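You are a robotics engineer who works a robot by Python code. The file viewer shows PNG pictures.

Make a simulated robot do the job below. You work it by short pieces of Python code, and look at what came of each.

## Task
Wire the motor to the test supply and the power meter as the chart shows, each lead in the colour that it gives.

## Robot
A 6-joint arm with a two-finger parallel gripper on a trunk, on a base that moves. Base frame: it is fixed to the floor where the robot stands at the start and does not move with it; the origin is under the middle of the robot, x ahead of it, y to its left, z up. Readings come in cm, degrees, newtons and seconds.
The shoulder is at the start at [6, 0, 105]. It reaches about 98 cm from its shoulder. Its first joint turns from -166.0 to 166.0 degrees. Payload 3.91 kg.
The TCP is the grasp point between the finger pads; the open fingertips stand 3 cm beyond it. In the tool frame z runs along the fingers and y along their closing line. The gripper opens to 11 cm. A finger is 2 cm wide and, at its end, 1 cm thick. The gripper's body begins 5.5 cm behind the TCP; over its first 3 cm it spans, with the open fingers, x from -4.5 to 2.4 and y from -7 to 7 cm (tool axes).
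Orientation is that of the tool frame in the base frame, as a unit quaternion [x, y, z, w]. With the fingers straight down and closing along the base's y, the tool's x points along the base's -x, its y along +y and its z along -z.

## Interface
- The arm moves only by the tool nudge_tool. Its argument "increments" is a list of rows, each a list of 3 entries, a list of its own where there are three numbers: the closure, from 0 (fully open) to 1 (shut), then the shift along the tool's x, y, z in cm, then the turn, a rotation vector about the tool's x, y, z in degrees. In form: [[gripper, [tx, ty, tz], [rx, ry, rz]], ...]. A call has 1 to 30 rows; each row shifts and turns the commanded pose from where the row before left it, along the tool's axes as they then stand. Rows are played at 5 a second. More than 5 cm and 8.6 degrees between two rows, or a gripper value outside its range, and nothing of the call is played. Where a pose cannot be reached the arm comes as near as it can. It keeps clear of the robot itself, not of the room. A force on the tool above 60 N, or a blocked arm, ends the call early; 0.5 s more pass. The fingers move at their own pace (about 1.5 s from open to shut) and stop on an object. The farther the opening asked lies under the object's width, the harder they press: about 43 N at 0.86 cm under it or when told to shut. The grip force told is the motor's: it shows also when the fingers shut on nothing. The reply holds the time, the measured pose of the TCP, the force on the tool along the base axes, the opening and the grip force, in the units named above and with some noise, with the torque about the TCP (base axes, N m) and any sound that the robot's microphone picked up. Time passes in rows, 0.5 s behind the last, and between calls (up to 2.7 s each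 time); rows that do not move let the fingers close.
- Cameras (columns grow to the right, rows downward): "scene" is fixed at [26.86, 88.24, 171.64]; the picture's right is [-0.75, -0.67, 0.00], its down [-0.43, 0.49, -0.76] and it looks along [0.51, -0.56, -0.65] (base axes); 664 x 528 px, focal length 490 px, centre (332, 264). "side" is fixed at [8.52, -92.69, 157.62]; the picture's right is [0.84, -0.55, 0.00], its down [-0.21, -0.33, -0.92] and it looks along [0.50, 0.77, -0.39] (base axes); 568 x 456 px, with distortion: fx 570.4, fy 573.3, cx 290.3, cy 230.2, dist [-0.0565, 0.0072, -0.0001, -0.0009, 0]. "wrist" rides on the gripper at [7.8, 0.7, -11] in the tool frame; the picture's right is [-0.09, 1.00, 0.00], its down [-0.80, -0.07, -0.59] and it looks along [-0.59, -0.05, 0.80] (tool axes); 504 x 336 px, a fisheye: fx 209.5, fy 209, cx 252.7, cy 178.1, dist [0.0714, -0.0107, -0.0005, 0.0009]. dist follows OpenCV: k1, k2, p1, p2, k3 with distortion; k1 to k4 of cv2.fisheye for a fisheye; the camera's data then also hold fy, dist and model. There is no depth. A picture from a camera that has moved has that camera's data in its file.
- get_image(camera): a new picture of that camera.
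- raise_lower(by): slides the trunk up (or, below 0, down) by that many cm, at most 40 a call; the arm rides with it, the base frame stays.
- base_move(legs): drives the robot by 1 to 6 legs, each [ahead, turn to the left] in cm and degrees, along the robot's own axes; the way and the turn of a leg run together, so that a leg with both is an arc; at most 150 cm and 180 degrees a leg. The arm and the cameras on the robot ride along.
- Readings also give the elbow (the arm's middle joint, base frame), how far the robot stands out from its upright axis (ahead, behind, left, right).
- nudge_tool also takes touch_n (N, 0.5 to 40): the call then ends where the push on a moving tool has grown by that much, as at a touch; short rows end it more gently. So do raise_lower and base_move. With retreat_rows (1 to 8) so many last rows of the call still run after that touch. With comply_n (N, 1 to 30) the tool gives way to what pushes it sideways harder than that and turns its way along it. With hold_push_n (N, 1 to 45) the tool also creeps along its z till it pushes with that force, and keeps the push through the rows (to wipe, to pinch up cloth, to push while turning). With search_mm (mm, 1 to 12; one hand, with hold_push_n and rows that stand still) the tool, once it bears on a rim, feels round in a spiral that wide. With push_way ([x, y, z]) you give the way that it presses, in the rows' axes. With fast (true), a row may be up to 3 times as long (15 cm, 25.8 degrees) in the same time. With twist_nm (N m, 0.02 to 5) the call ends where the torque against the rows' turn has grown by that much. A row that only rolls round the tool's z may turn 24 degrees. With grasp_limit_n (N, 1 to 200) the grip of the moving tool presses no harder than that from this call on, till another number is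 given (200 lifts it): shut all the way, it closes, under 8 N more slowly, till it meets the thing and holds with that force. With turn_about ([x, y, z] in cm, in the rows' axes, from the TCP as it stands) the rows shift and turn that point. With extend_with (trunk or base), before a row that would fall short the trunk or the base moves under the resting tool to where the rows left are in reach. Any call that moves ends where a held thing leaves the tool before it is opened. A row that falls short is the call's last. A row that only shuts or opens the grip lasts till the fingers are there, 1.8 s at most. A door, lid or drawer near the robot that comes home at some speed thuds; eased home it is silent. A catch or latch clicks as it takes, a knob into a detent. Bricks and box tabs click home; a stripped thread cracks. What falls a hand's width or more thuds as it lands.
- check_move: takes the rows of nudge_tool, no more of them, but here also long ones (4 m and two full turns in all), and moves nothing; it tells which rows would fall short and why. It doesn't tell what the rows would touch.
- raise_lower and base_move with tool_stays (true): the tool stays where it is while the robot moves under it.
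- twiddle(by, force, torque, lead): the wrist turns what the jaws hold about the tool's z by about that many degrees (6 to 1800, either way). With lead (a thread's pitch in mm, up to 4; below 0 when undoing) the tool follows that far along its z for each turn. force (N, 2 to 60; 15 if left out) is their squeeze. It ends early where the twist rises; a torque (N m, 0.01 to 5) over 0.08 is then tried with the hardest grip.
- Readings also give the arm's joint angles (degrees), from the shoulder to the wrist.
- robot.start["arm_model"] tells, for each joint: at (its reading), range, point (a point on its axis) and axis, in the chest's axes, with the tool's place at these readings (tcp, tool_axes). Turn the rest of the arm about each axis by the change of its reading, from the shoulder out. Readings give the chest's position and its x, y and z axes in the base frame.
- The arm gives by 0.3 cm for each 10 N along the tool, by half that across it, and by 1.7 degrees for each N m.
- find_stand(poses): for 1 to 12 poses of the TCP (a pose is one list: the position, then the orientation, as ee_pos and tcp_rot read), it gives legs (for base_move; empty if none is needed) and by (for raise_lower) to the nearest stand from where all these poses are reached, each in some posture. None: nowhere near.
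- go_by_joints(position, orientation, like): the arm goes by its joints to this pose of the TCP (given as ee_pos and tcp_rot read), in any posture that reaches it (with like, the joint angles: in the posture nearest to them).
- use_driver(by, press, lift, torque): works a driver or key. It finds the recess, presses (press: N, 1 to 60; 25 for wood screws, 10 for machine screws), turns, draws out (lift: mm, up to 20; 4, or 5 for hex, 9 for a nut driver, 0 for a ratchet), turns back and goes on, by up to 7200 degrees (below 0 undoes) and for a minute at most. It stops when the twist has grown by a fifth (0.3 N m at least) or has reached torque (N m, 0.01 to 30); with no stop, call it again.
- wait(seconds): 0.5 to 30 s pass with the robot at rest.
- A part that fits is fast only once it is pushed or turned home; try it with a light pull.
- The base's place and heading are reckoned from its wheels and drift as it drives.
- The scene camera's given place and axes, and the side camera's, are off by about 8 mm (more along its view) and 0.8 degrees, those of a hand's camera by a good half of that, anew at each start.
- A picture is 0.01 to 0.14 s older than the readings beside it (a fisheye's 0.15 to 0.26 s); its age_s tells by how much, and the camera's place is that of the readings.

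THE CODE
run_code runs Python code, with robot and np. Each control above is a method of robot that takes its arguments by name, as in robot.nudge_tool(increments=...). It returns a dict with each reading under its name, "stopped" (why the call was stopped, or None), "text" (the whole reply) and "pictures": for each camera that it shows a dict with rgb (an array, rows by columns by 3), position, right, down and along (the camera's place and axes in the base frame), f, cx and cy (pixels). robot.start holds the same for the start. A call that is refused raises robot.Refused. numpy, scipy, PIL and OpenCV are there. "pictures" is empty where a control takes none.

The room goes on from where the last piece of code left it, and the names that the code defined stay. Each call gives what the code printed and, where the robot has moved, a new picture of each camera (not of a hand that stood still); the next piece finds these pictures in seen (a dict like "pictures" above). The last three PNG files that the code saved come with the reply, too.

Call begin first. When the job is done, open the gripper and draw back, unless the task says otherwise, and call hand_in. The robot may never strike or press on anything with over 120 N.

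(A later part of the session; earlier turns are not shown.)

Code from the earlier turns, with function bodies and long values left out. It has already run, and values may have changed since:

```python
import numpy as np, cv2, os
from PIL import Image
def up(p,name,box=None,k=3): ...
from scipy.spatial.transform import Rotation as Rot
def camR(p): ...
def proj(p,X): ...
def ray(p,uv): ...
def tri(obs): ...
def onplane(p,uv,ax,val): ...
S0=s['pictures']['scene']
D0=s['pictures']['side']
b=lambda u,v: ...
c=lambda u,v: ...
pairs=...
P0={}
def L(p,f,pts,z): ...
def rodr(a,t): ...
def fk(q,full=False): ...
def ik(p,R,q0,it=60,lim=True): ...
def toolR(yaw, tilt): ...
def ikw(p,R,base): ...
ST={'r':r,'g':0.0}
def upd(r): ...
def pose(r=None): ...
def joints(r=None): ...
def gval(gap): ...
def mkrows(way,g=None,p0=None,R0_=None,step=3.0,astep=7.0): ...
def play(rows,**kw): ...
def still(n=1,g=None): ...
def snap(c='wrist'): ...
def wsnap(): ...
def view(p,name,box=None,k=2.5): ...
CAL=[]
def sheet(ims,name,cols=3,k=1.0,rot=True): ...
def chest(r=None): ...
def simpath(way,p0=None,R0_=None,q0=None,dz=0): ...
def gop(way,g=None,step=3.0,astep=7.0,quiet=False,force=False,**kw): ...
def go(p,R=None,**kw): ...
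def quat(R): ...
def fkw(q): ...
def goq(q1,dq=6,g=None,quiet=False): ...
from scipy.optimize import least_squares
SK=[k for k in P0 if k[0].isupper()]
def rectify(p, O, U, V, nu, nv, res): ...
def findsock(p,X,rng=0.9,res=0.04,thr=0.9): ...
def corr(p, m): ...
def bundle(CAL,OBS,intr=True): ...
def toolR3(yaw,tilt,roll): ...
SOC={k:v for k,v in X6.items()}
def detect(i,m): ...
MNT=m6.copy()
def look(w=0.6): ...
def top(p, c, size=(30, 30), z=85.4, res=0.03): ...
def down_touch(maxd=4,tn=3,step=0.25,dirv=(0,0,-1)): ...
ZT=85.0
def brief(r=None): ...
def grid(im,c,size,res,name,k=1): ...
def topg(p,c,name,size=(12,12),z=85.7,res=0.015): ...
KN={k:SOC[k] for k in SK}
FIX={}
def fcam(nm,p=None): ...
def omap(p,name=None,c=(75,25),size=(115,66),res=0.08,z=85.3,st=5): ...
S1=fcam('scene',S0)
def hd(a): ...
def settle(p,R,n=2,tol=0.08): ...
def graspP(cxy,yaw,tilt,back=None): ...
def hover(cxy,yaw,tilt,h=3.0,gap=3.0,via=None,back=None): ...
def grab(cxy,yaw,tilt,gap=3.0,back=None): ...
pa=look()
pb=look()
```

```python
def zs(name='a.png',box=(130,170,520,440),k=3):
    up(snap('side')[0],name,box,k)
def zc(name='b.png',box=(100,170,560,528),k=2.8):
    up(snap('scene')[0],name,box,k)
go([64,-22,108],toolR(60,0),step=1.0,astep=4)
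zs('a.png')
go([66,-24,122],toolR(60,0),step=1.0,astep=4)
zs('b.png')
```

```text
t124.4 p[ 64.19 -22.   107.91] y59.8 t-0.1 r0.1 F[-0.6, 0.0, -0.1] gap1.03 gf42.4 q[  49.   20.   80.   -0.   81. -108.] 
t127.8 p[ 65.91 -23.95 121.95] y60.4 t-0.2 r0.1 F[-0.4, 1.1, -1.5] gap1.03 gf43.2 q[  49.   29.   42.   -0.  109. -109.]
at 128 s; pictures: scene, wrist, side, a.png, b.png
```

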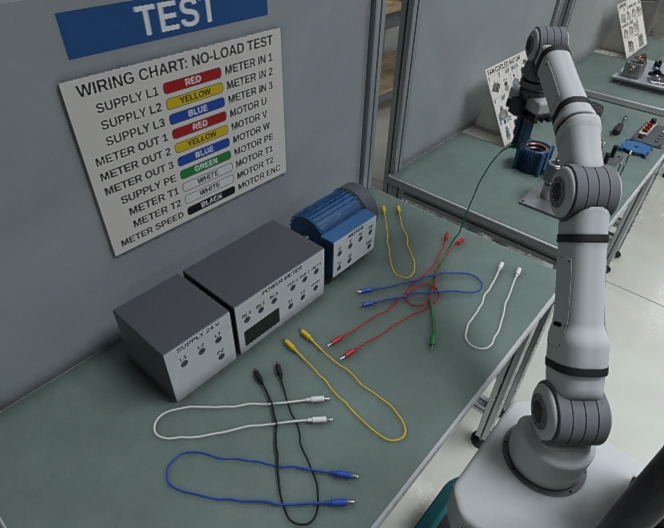

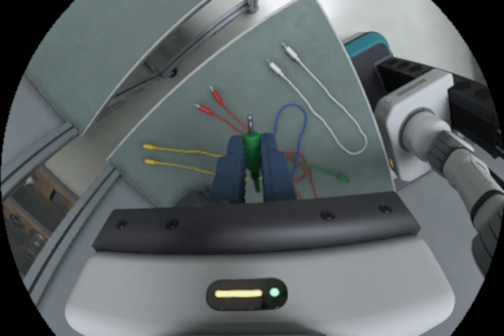

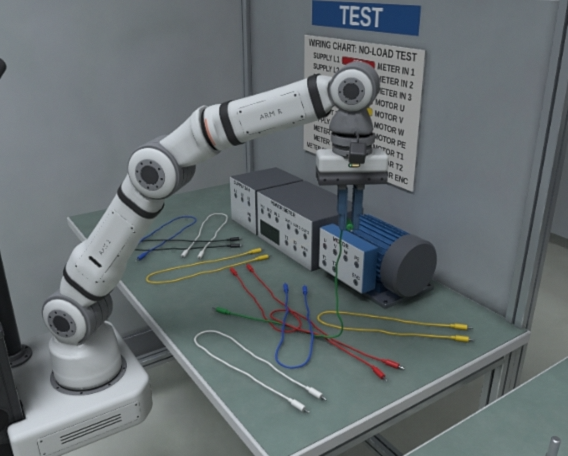

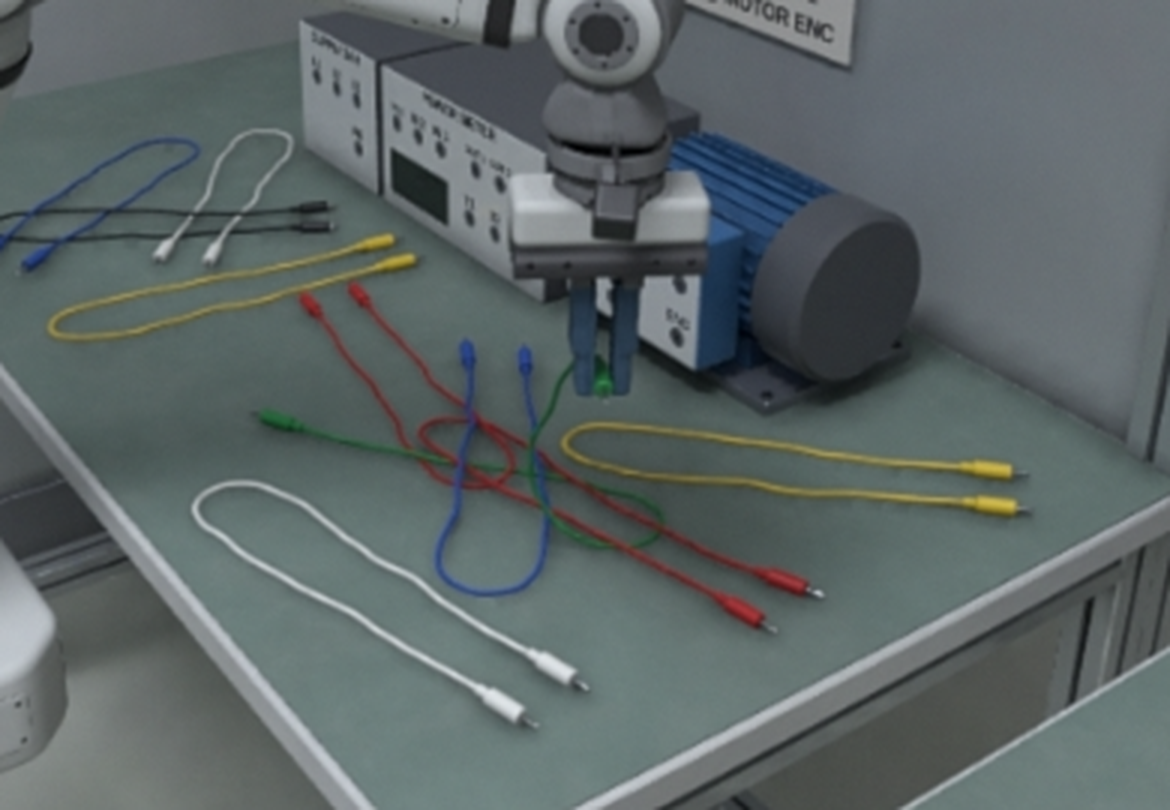

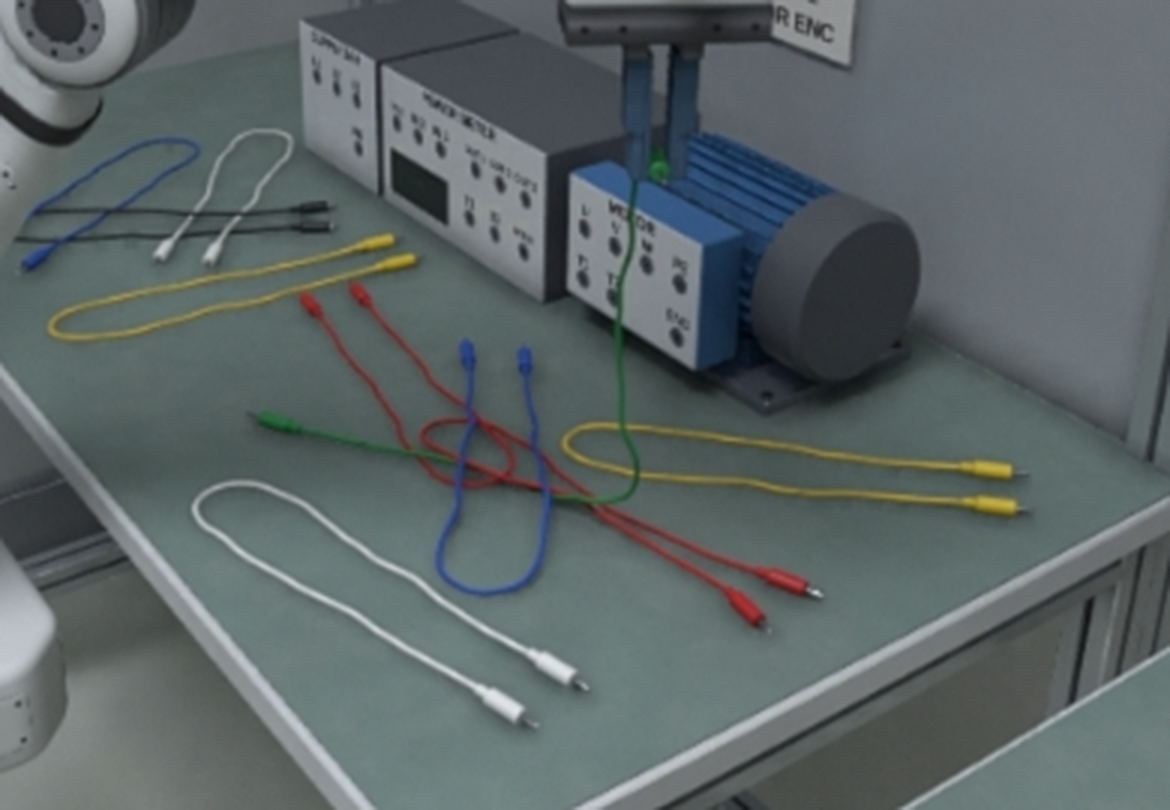

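```python
upd(robot.raise_lower(by=12,touch_n=6)); brief()
zs('a.png')
upd(robot.raise_lower(by=10,touch_n=6)); brief()
zs('b.png')
```

```text
t136.1 p[ 65.98 -23.96 133.96] y60.3 t-0.2 r0.1 F[-0.2, -0.4, -0.4] gap1.03 gf43.1 q[  49.   30.   41.   -0.  109. -109.] 
t143.0 p[ 66.05 -24.06 144.06] y60.3 t-0.2 r0.1 F[-0.2, -0.5, -0.3] gap1.03 gf42.7 q[  49.   30.   42.   -0.  109. -109.]
at 143 s; pictures: scene, wrist, side, a.png, b.png
```

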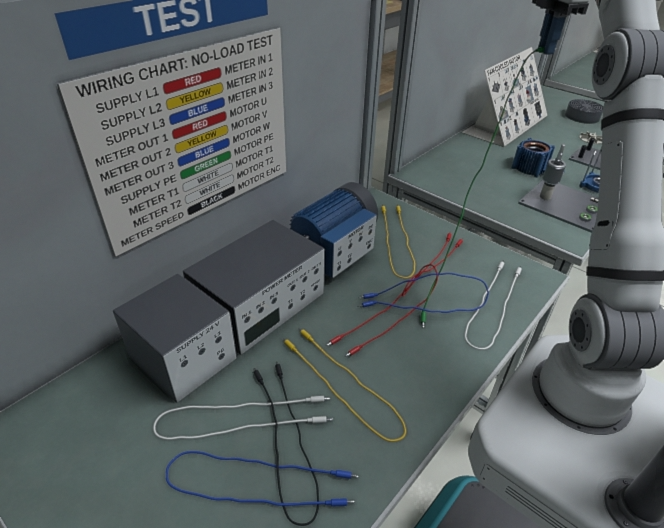

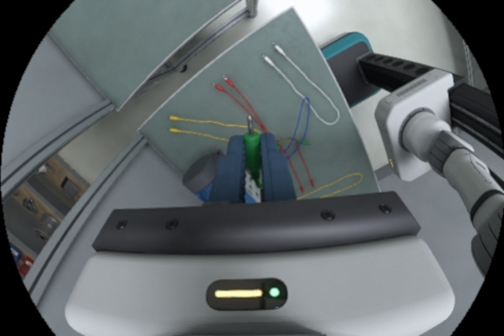

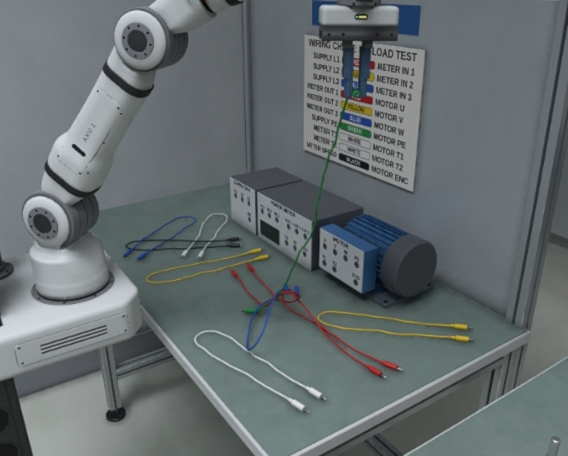

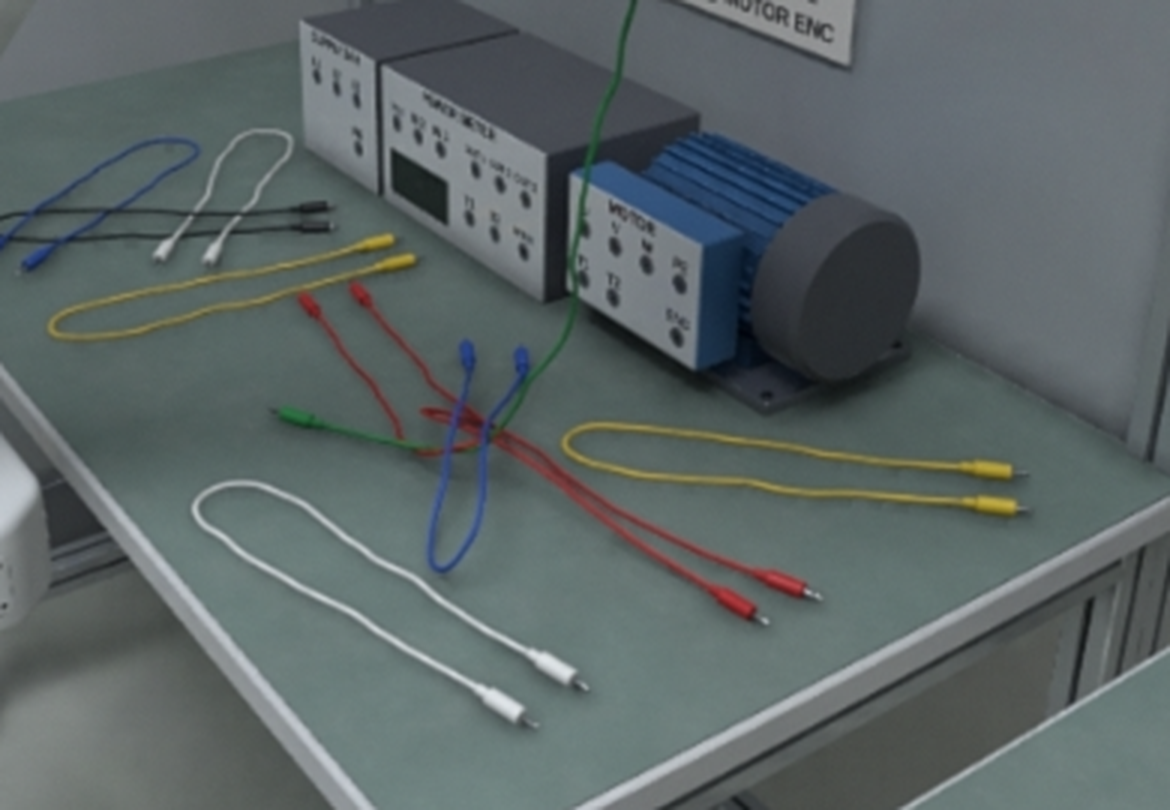

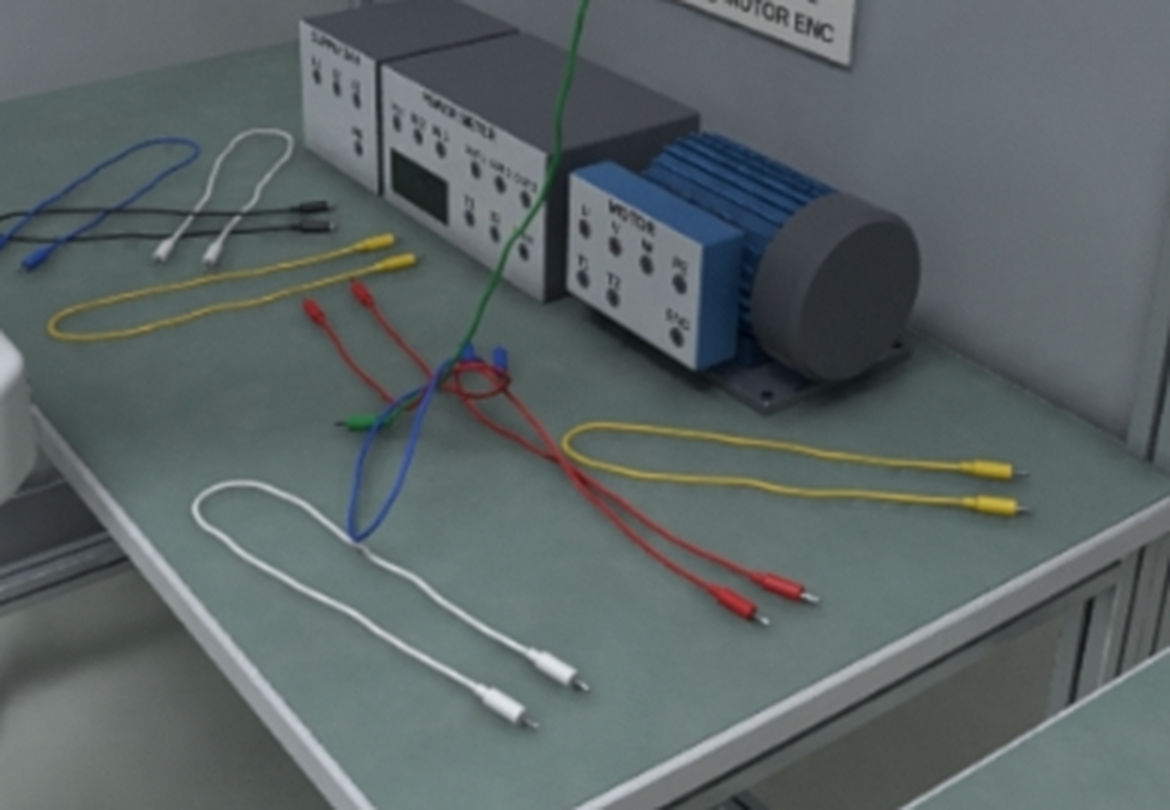

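```python
def lean(R,p,a):
    cp,_=chest(); az=np.degrees(np.arctan2(p[1]-cp[1],p[0]-cp[0]-6))
    return Rot.from_rotvec(-np.radians(a)*hd(az+90)).as_matrix()@R
p=[66,-16,151];R=lean(toolR(60,0),p,20);print(simpath([(p,R)]))
go(p,R,step=0.7,astep=3); zs('a.png')
p=[66,-10,159];R=lean(toolR(60,0),p,30);print(simpath([(p,R)]))
go(p,R,step=0.7,astep=3); zs('b.png')
```

```text
{'ok': True, 'err': np.float64(0.0), 'margin': np.float64(9.5), 'q6min': np.float64(88.2), 'qend': array([  43.,    9.,   63.,    0.,   88., -102.])}
t147.0 p[ 65.92 -16.03 150.96] y60.6 t-3.9 r-19.6 F[0.5, -0.3, -1.2] gap1.03 gf43.5 q[  43.    9.   63.    0.   88. -102.] 
{'ok': True, 'err': np.float64(0.0), 'margin': np.float64(26.7), 'q6min': np.float64(88.0), 'qend': array([ 37.,   3.,  58.,   0.,  88., -97.])}
t151.2 p[ 66.19 -10.02 159.14] y61.1 t-4.4 r-29.7 F[0.1, -0.1, -0.2] gap1.03 gf43.1 q[ 37.   4.  58.  -1.  88. -97.]
at 152 s; pictures: scene, wrist, side, a.png, b.png
```

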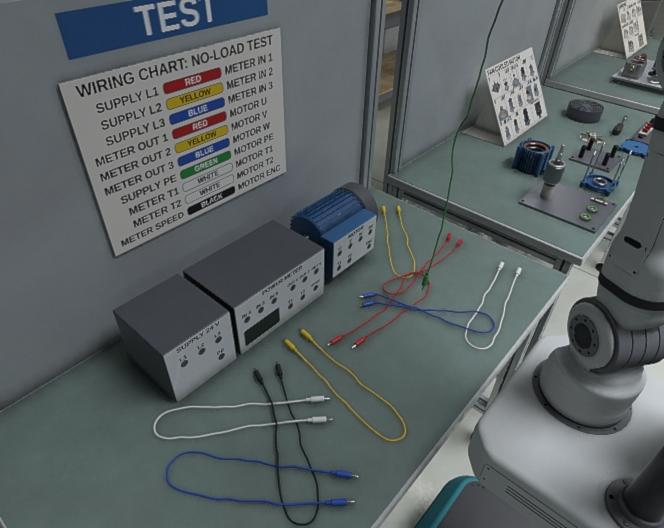

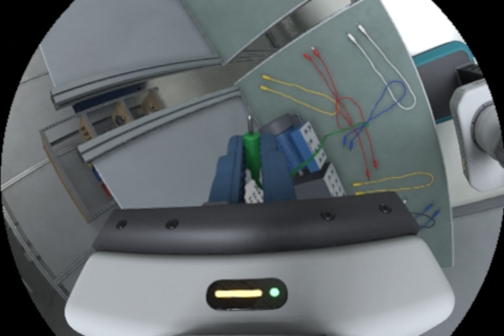

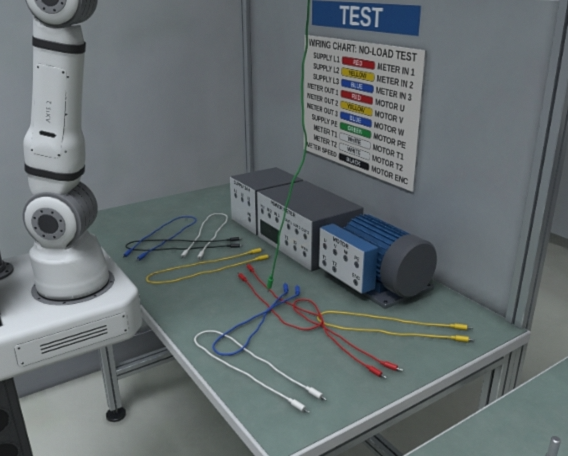

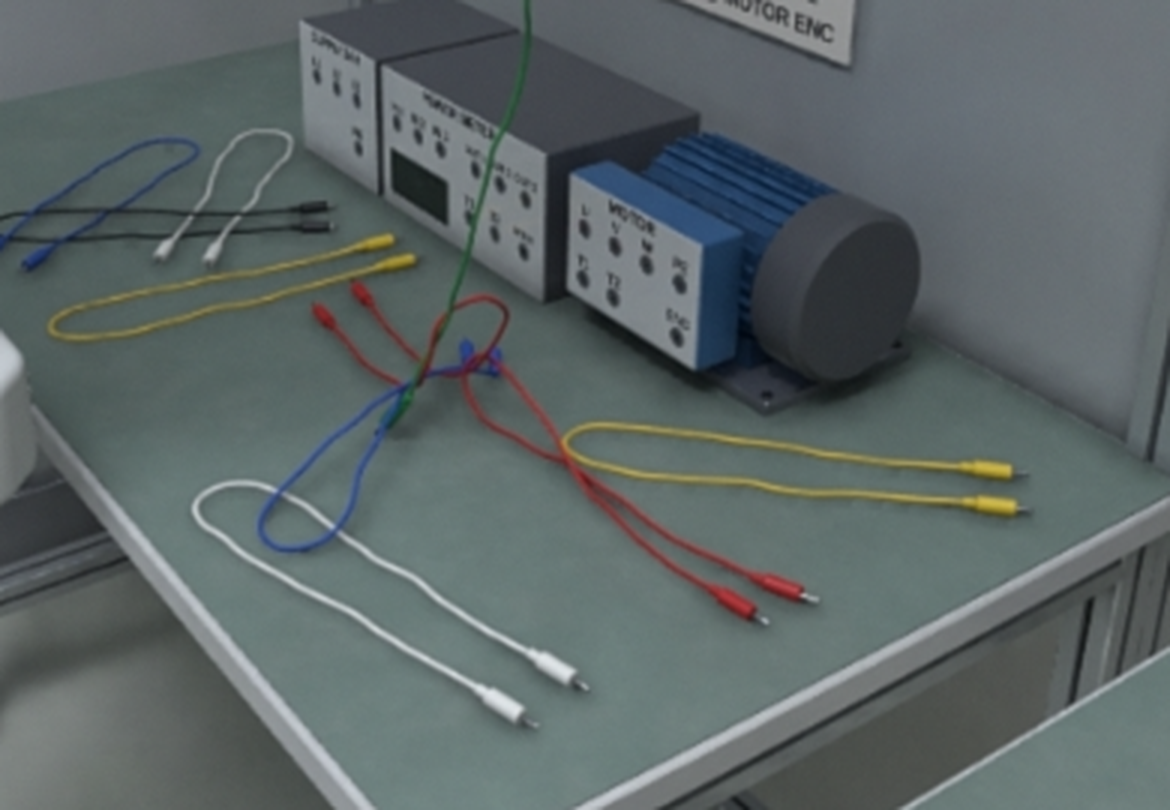

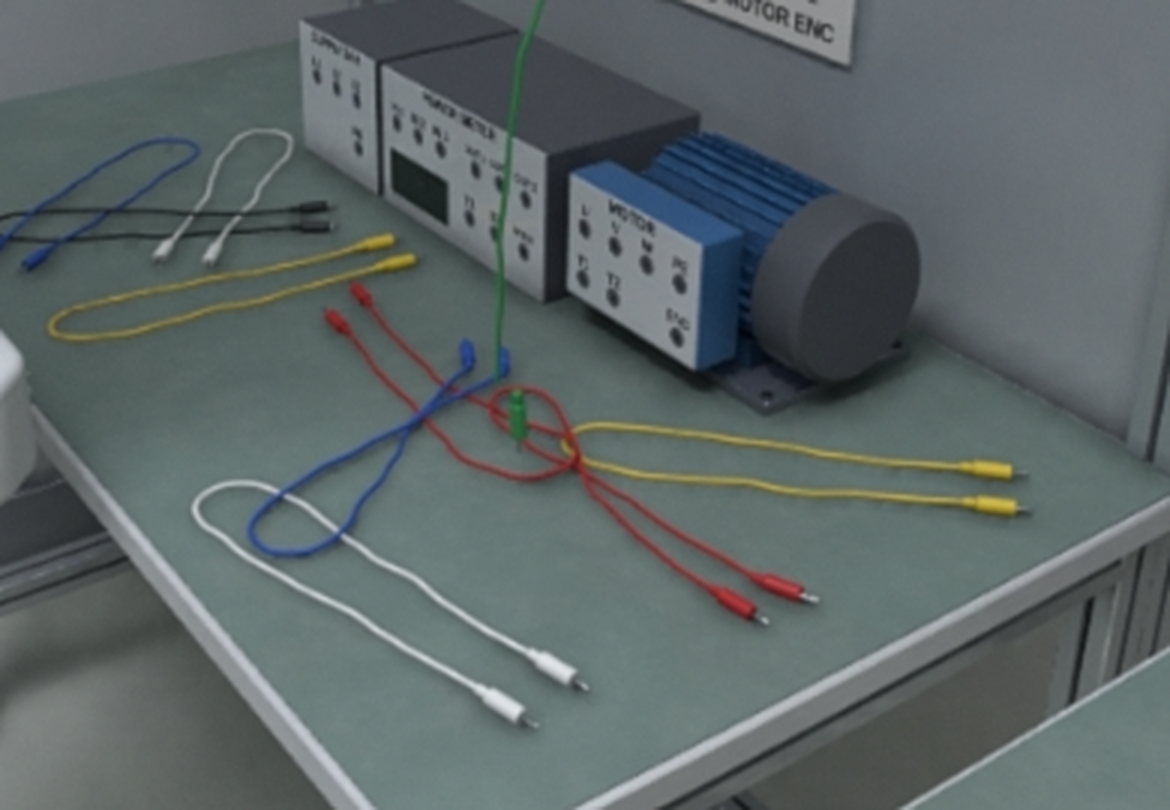

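```python
def W(p,yaw,ln=0): return (np.array(p,float),lean(toolR(yaw,0),p,ln))
way=[W([70,-25,158],80,40)]
print(simpath(way)); gop(way,step=1.0,astep=3); upd(robot.wait(seconds=2)); zs('a.png')
way=[W([70,-24,153],80,35),W([70,-19,148],80,28),W([70,-1,130],80,5)]
print(simpath(way)); gop(way,step=1.0,astep=3); zs('b.png')
```

```text
{'ok': True, 'err': np.float64(0.0), 'margin': np.float64(27.5), 'q6min': np.float64(77.9), 'qend': array([  47.,   18.,   44.,    0.,   78., -126.])}
t159.6 p[ 69.85 -25.14 157.92] y87.2 t-26.2 r-31.6 F[0.0, 0.0, 0.6] gap1.04 gf43.1 q[  47.   18.   44.    0.   78. -126.] 
{'ok': True, 'err': np.float64(0.0), 'margin': np.float64(38.2), 'q6min': np.float64(71.0), 'qend': array([  25.,    5.,   99.,    0.,   71., -105.])}
t172.6 p[ 69.81  -0.77 129.97] y80.3 t-1.3 r-4.9 F[1.3, 0.2, -0.2] gap1.04 gf43.1 q[  25.    5.   99.    0.   71. -105.]
at 173 s; pictures: scene, wrist, side, a.png, b.png
```

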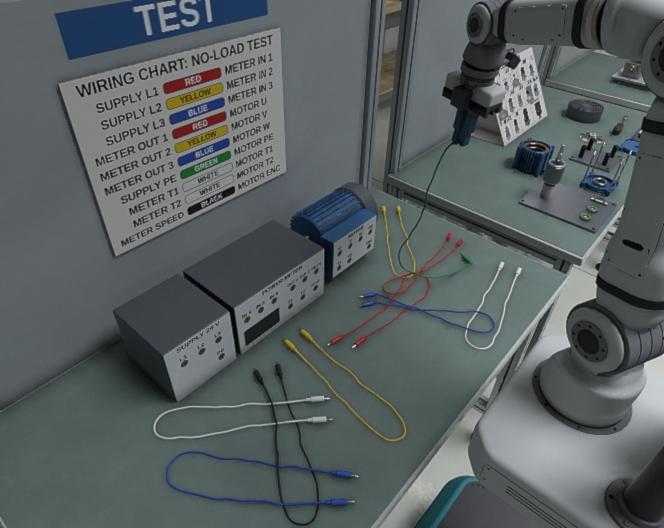

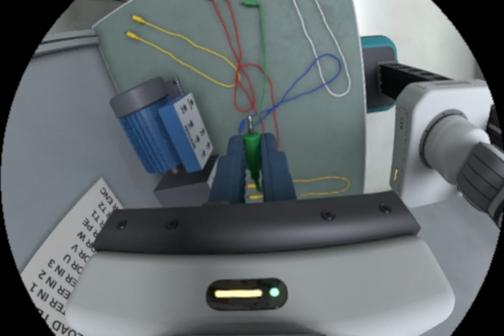

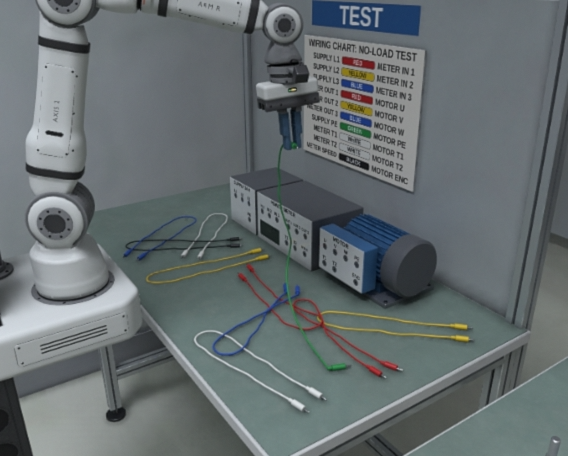

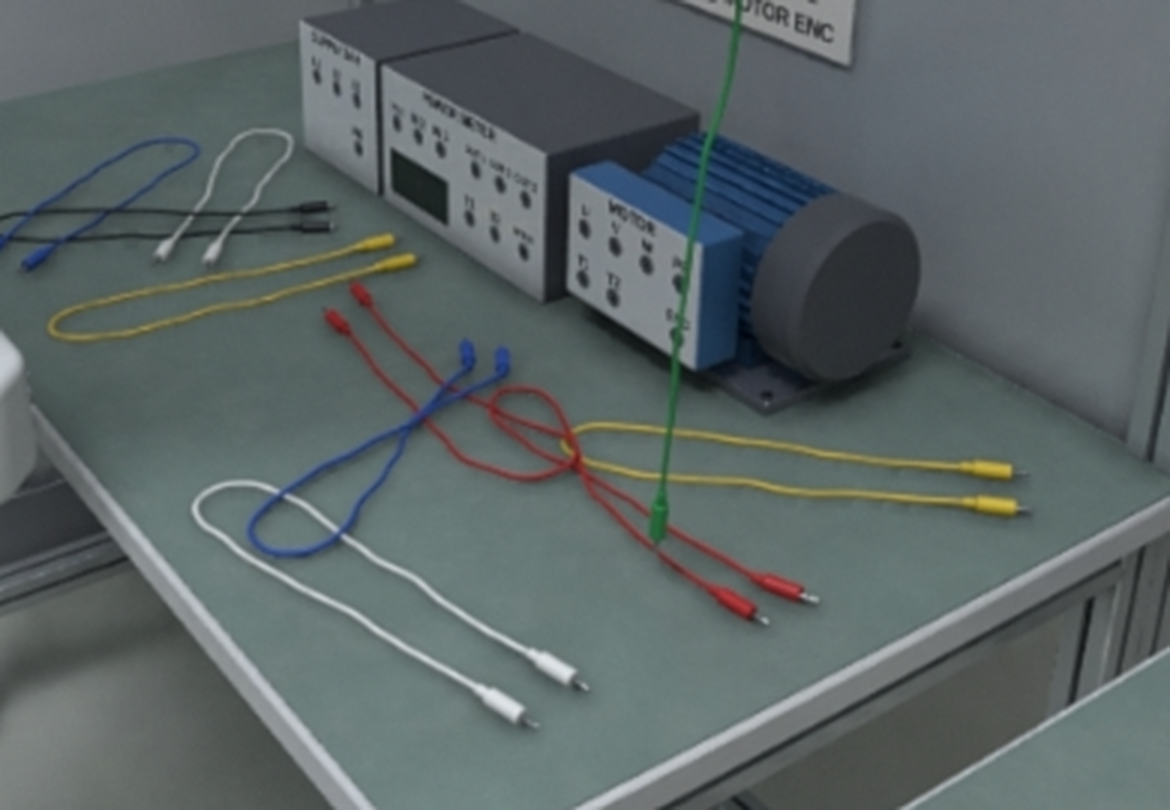

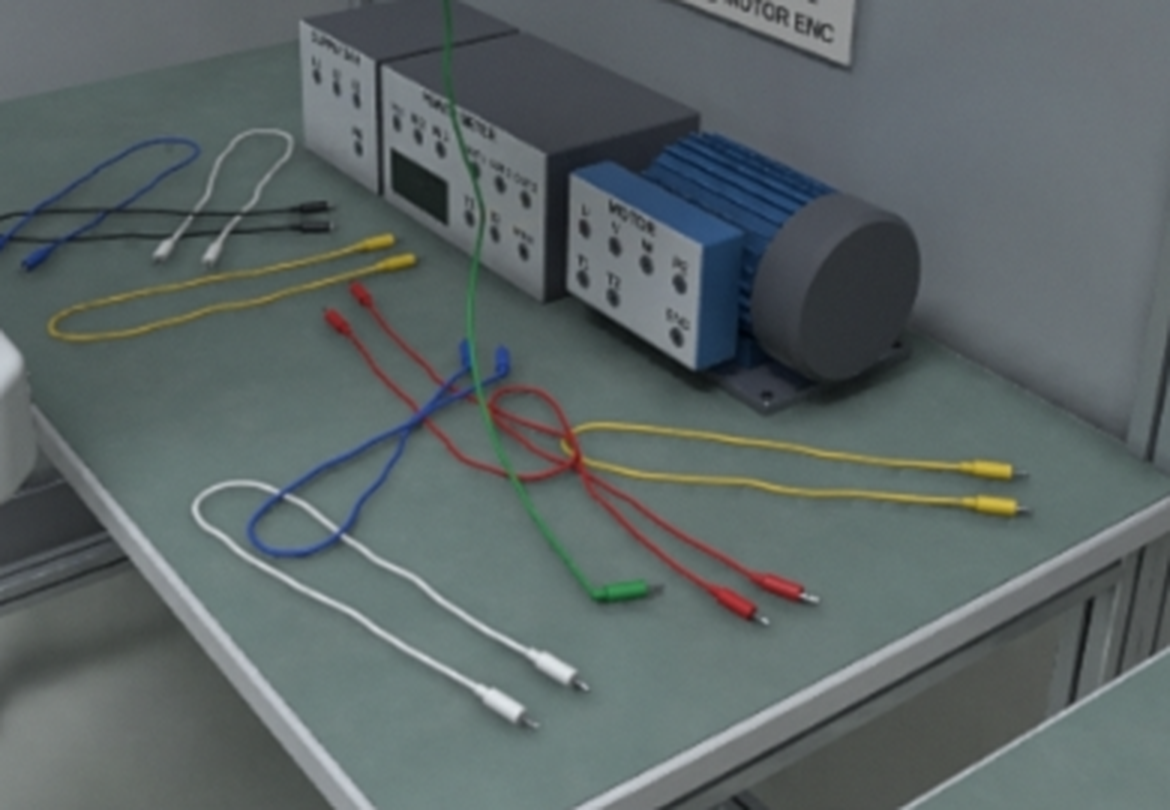

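```python
way=[W([71,0,126],85),W([75,-1,120],95),W([80,-7,111],110),W([84,-16,100],115),W([86,-22,92],115),W([86,-22,89.2],115)]
print(simpath(way)); gop(way,step=1.2,astep=4)
down_touch(1.5,2.5,0.15)
play(still(3,gval(3)))
go([86,-22,100],None)
omap(fcam('scene'),'a.png'); zs('b.png')
```

```text
{'ok': True, 'err': np.float64(0.0), 'margin': np.float64(22.1), 'q6min': np.float64(53.9), 'qend': array([  36.,   67.,   59.,    0.,   54., -150.])}
t183.1 p[ 85.87 -22.1   89.  ] y114.9 t0.0 r0.4 F[-0.5, 0.7, 0.6] gap1.04 gf43.3 q[  36.   67.   59.   -0.   54. -150.] 
t185.6 p[ 85.89 -22.05  88.06] y114.9 t0.0 r0.4 F[0.2, -0.9, 0.6] gap1.04 gf43.2 q[  36.   68.   58.   -0.   54. -150.] ["stopped in row 10: the force on the tool changed by as much as was asked; the commanded pose now lies on the row's line, as far along as the tool got"]
t188.4 p[ 86.06 -22.06 100.07] y114.9 t0.0 r0.4 F[0.4, 0.2, 0.1] gap3.05 gf0.0 q[  36.   58.   59.   -0.   63. -150.]
at 188 s; pictures: scene, wrist, side, a.png, b.png
```

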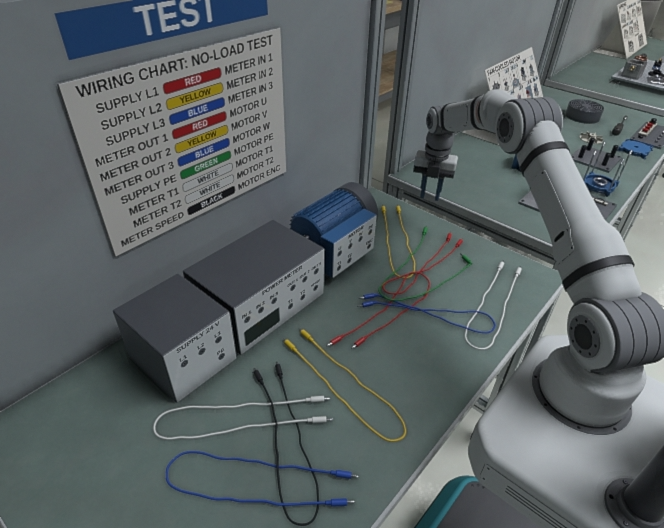

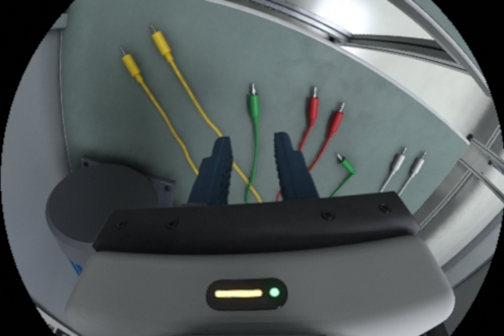

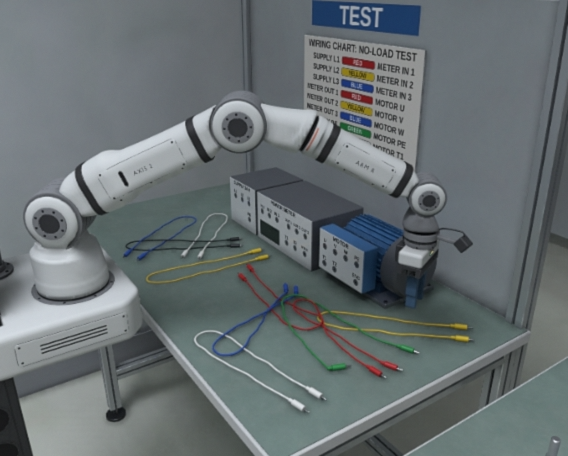

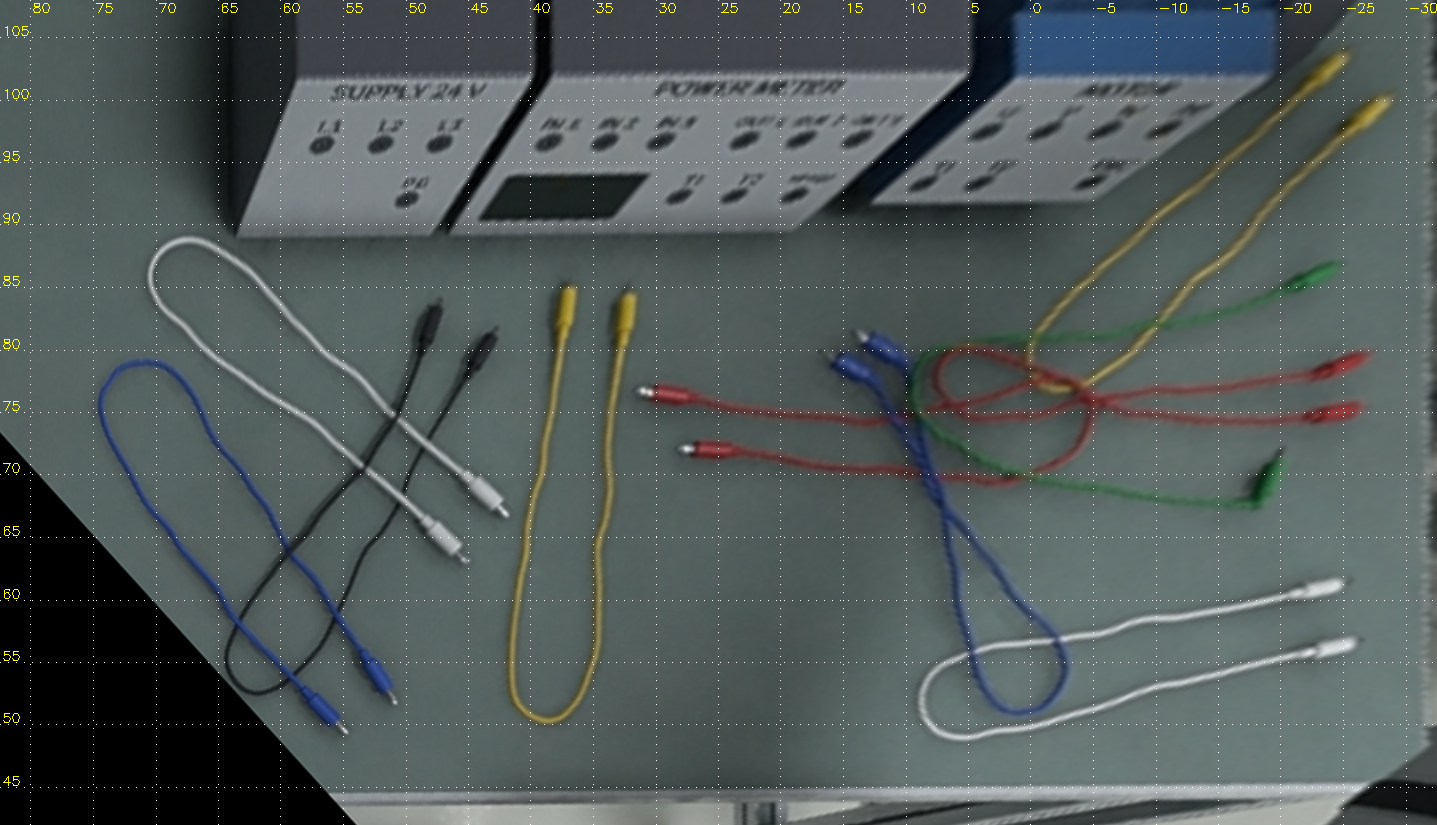

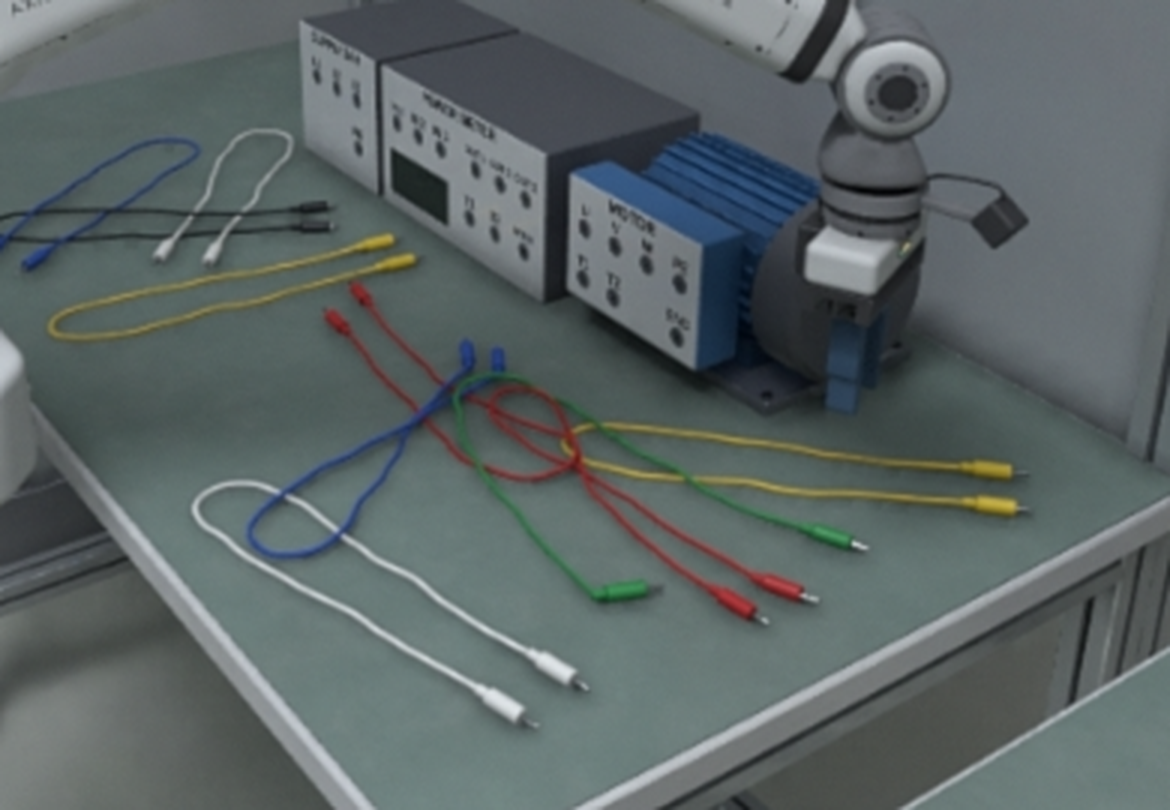

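```python
go([66,-18,124],toolR(-20,0),astep=8)
upd(robot.raise_lower(by=-22)); brief(); print(ST['r']['chest position'])
hover((60.85,-22.75),-78.7,25); pa=look()
topg(pa,(60,-23),'a.png',(10,10),85.57,0.02)
```

```text
t192.2 p[ 65.91 -18.09 123.77] y-20.3 t0.1 r0.6 F[-0.6, -0.3, 0.5] gap3.05 gf0.1 q[ 45.  18.  91.   1.  71. -24.] 
t195.5 p[ 65.95 -17.93 101.98] y-19.9 t0.0 r0.5 F[0.1, 0.5, -0.2] gap3.05 gf0.1 q[ 45.  18.  91.   1.  71. -25.] 
[22.3, 18.36, 94.23]
t200.2 p[ 60.69 -21.48  91.16] y-78.6 t25.1 r0.0 F[-0.2, -0.8, 0.4] gap3.05 gf0.0 q[ 46.  15. 117. -28.  29.  55.]
at 201 s; pictures: scene, wrist, side, a.png
```

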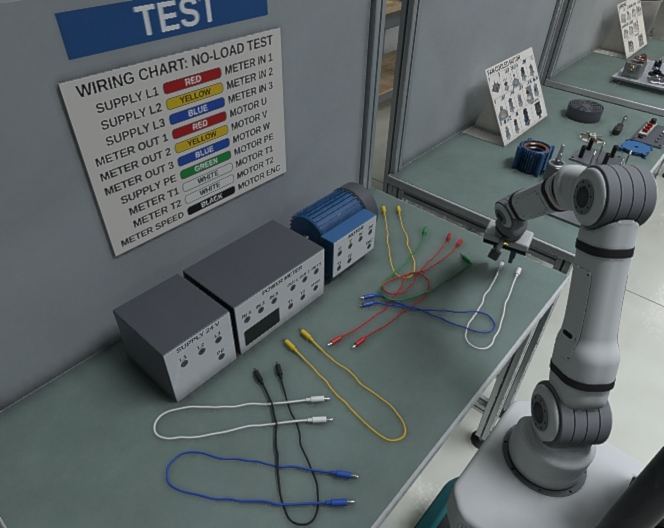

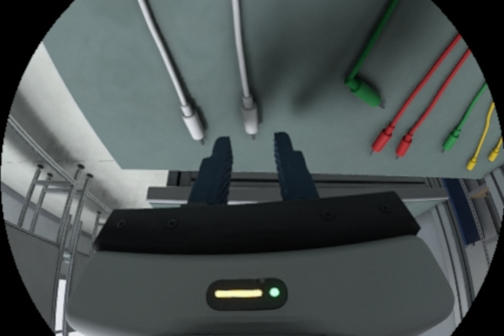

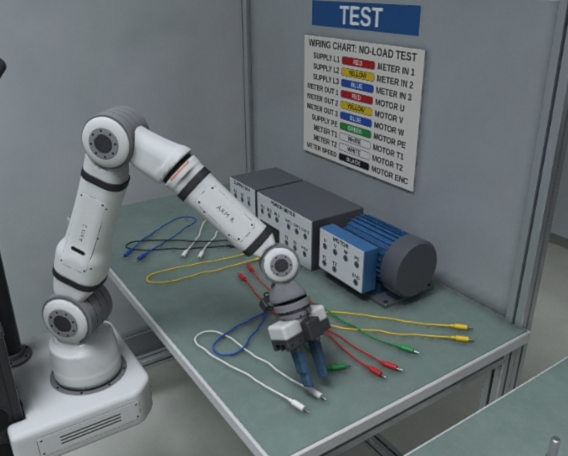

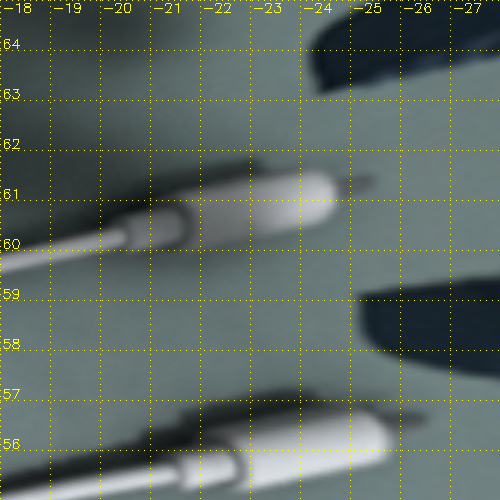

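```python
RB=0.56;LB=2.7;LP=1.25
# mount of the camera in the tool frame (nominal mean + correction)
_ms=[];_rs=[]
for p_,r_ in CAL:
    pp,R=pose(r_);pc_=corr(p_,MNT);_ms.append(R.T@(pc_['position']-pp));_rs.append(R.T@camR(pc_).T)
CM=np.mean(_ms,0);CR=Rot.from_matrix(_rs).mean().as_matrix();print(CM,CR.T)
def tcam(p):
    q=dict(p);q['position']=CM;q['right'],q['down'],q['along']=CR.T;return q
H={}
def sethold(cxy,yaw):
    p,R=pose(); c=R.T@(np.array([cxy[0],cxy[1],ZT+RB])-p); c[1]=0
    a=R.T@hd(yaw);a[1]=0;a/=np.linalg.norm(a); H['c']=c;H['a']=a;print('held centre',c,'axis',a)
def plugcurves(c,a):
    a=np.array(a);u=np.cross(a,[0.3,0.5,0.8]);u/=np.linalg.norm(u);v=np.cross(a,u);t=np.linspace(0,2*np.pi,25)
    ring=lambda s,r:c+a*s+r*(np.outer(np.cos(t),u)+np.outer(np.sin(t),v))
    return [ring(-LB/2,RB),ring(LB/2,RB),ring(-LB/2-1,.35),ring(LB/2+LP,.1)]
def overlay(p,curves,box,k=8,rot=True,gain=1.0,col=(255,0,255)):
    im=cv2.resize(p['rgb'][box[1]:box[3],box[0]:box[2]],None,fx=k,fy=k,interpolation=cv2.INTER_CUBIC)
    im=np.clip(255*(im/255.)**(1/gain),0,255).astype(np.uint8).copy()
    for cv in curves:
        uv=(proj(p,cv)-[box[0],box[1]]+.5)*k-.5
        for q in uv: cv2.circle(im,(int(round(q[0])),int(round(q[1]))),1,col,-1)
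    return im[::-1,::-1].copy() if rot else im
def inhand(p,name='a.png'):
    t=tcam(p);box=(222,95,286,185)
    Image.fromarray(np.hstack([overlay(t,[],box,9,gain=1.5),overlay(t,plugcurves(H['c'],H['a']),box,9,gain=1.5)])).save(name)
grab((60.82,-22.78),-78.7,25); sethold((60.82,-22.78),-78.7)
pa=look(); inhand(pa,'a.png')
go(pose()[0]+[0,0,8],None,step=1.0); pb=look(); inhand(pb,'b.png')
```

```text
[  7.07   0.61 -10.86] [[-0.09  1.   -0.  ]
 [-0.8  -0.07 -0.59]
 [-0.59 -0.05  0.81]]
t205.2 p[ 60.56 -21.37  88.18] y-78.7 t25.0 r-0.0 F[0.3, -0.7, 0.5] gap3.05 gf0.0 q[ 46.  18. 119. -32.  25.  60.] ["stopped in row 8: the force on the tool changed by as much as was asked; the commanded pose now lies on the row's line, as far along as the tool got"]
above table 0.06
t206.4 p[ 60.57 -21.36  88.18] y-78.7 t25.0 r-0.0 F[0.4, 0.0, -0.5] gap1.07 gf43.1 q[ 46.  18. 119. -32.  25.  60.] ['mean force: [0.02, 0.24, 0.5]']
held centre [-0.2   0.    2.98] axis [-0.91  0.    0.42]
t209.1 p[ 60.47 -21.44  96.19] y-78.7 t25.0 r-0.0 F[-0.6, 0.1, 1.0] gap1.07 gf42.9 q[ 46.  11. 114. -23.  36.  49.]
at 210 s; pictures: scene, wrist, side, a.png, b.png
```

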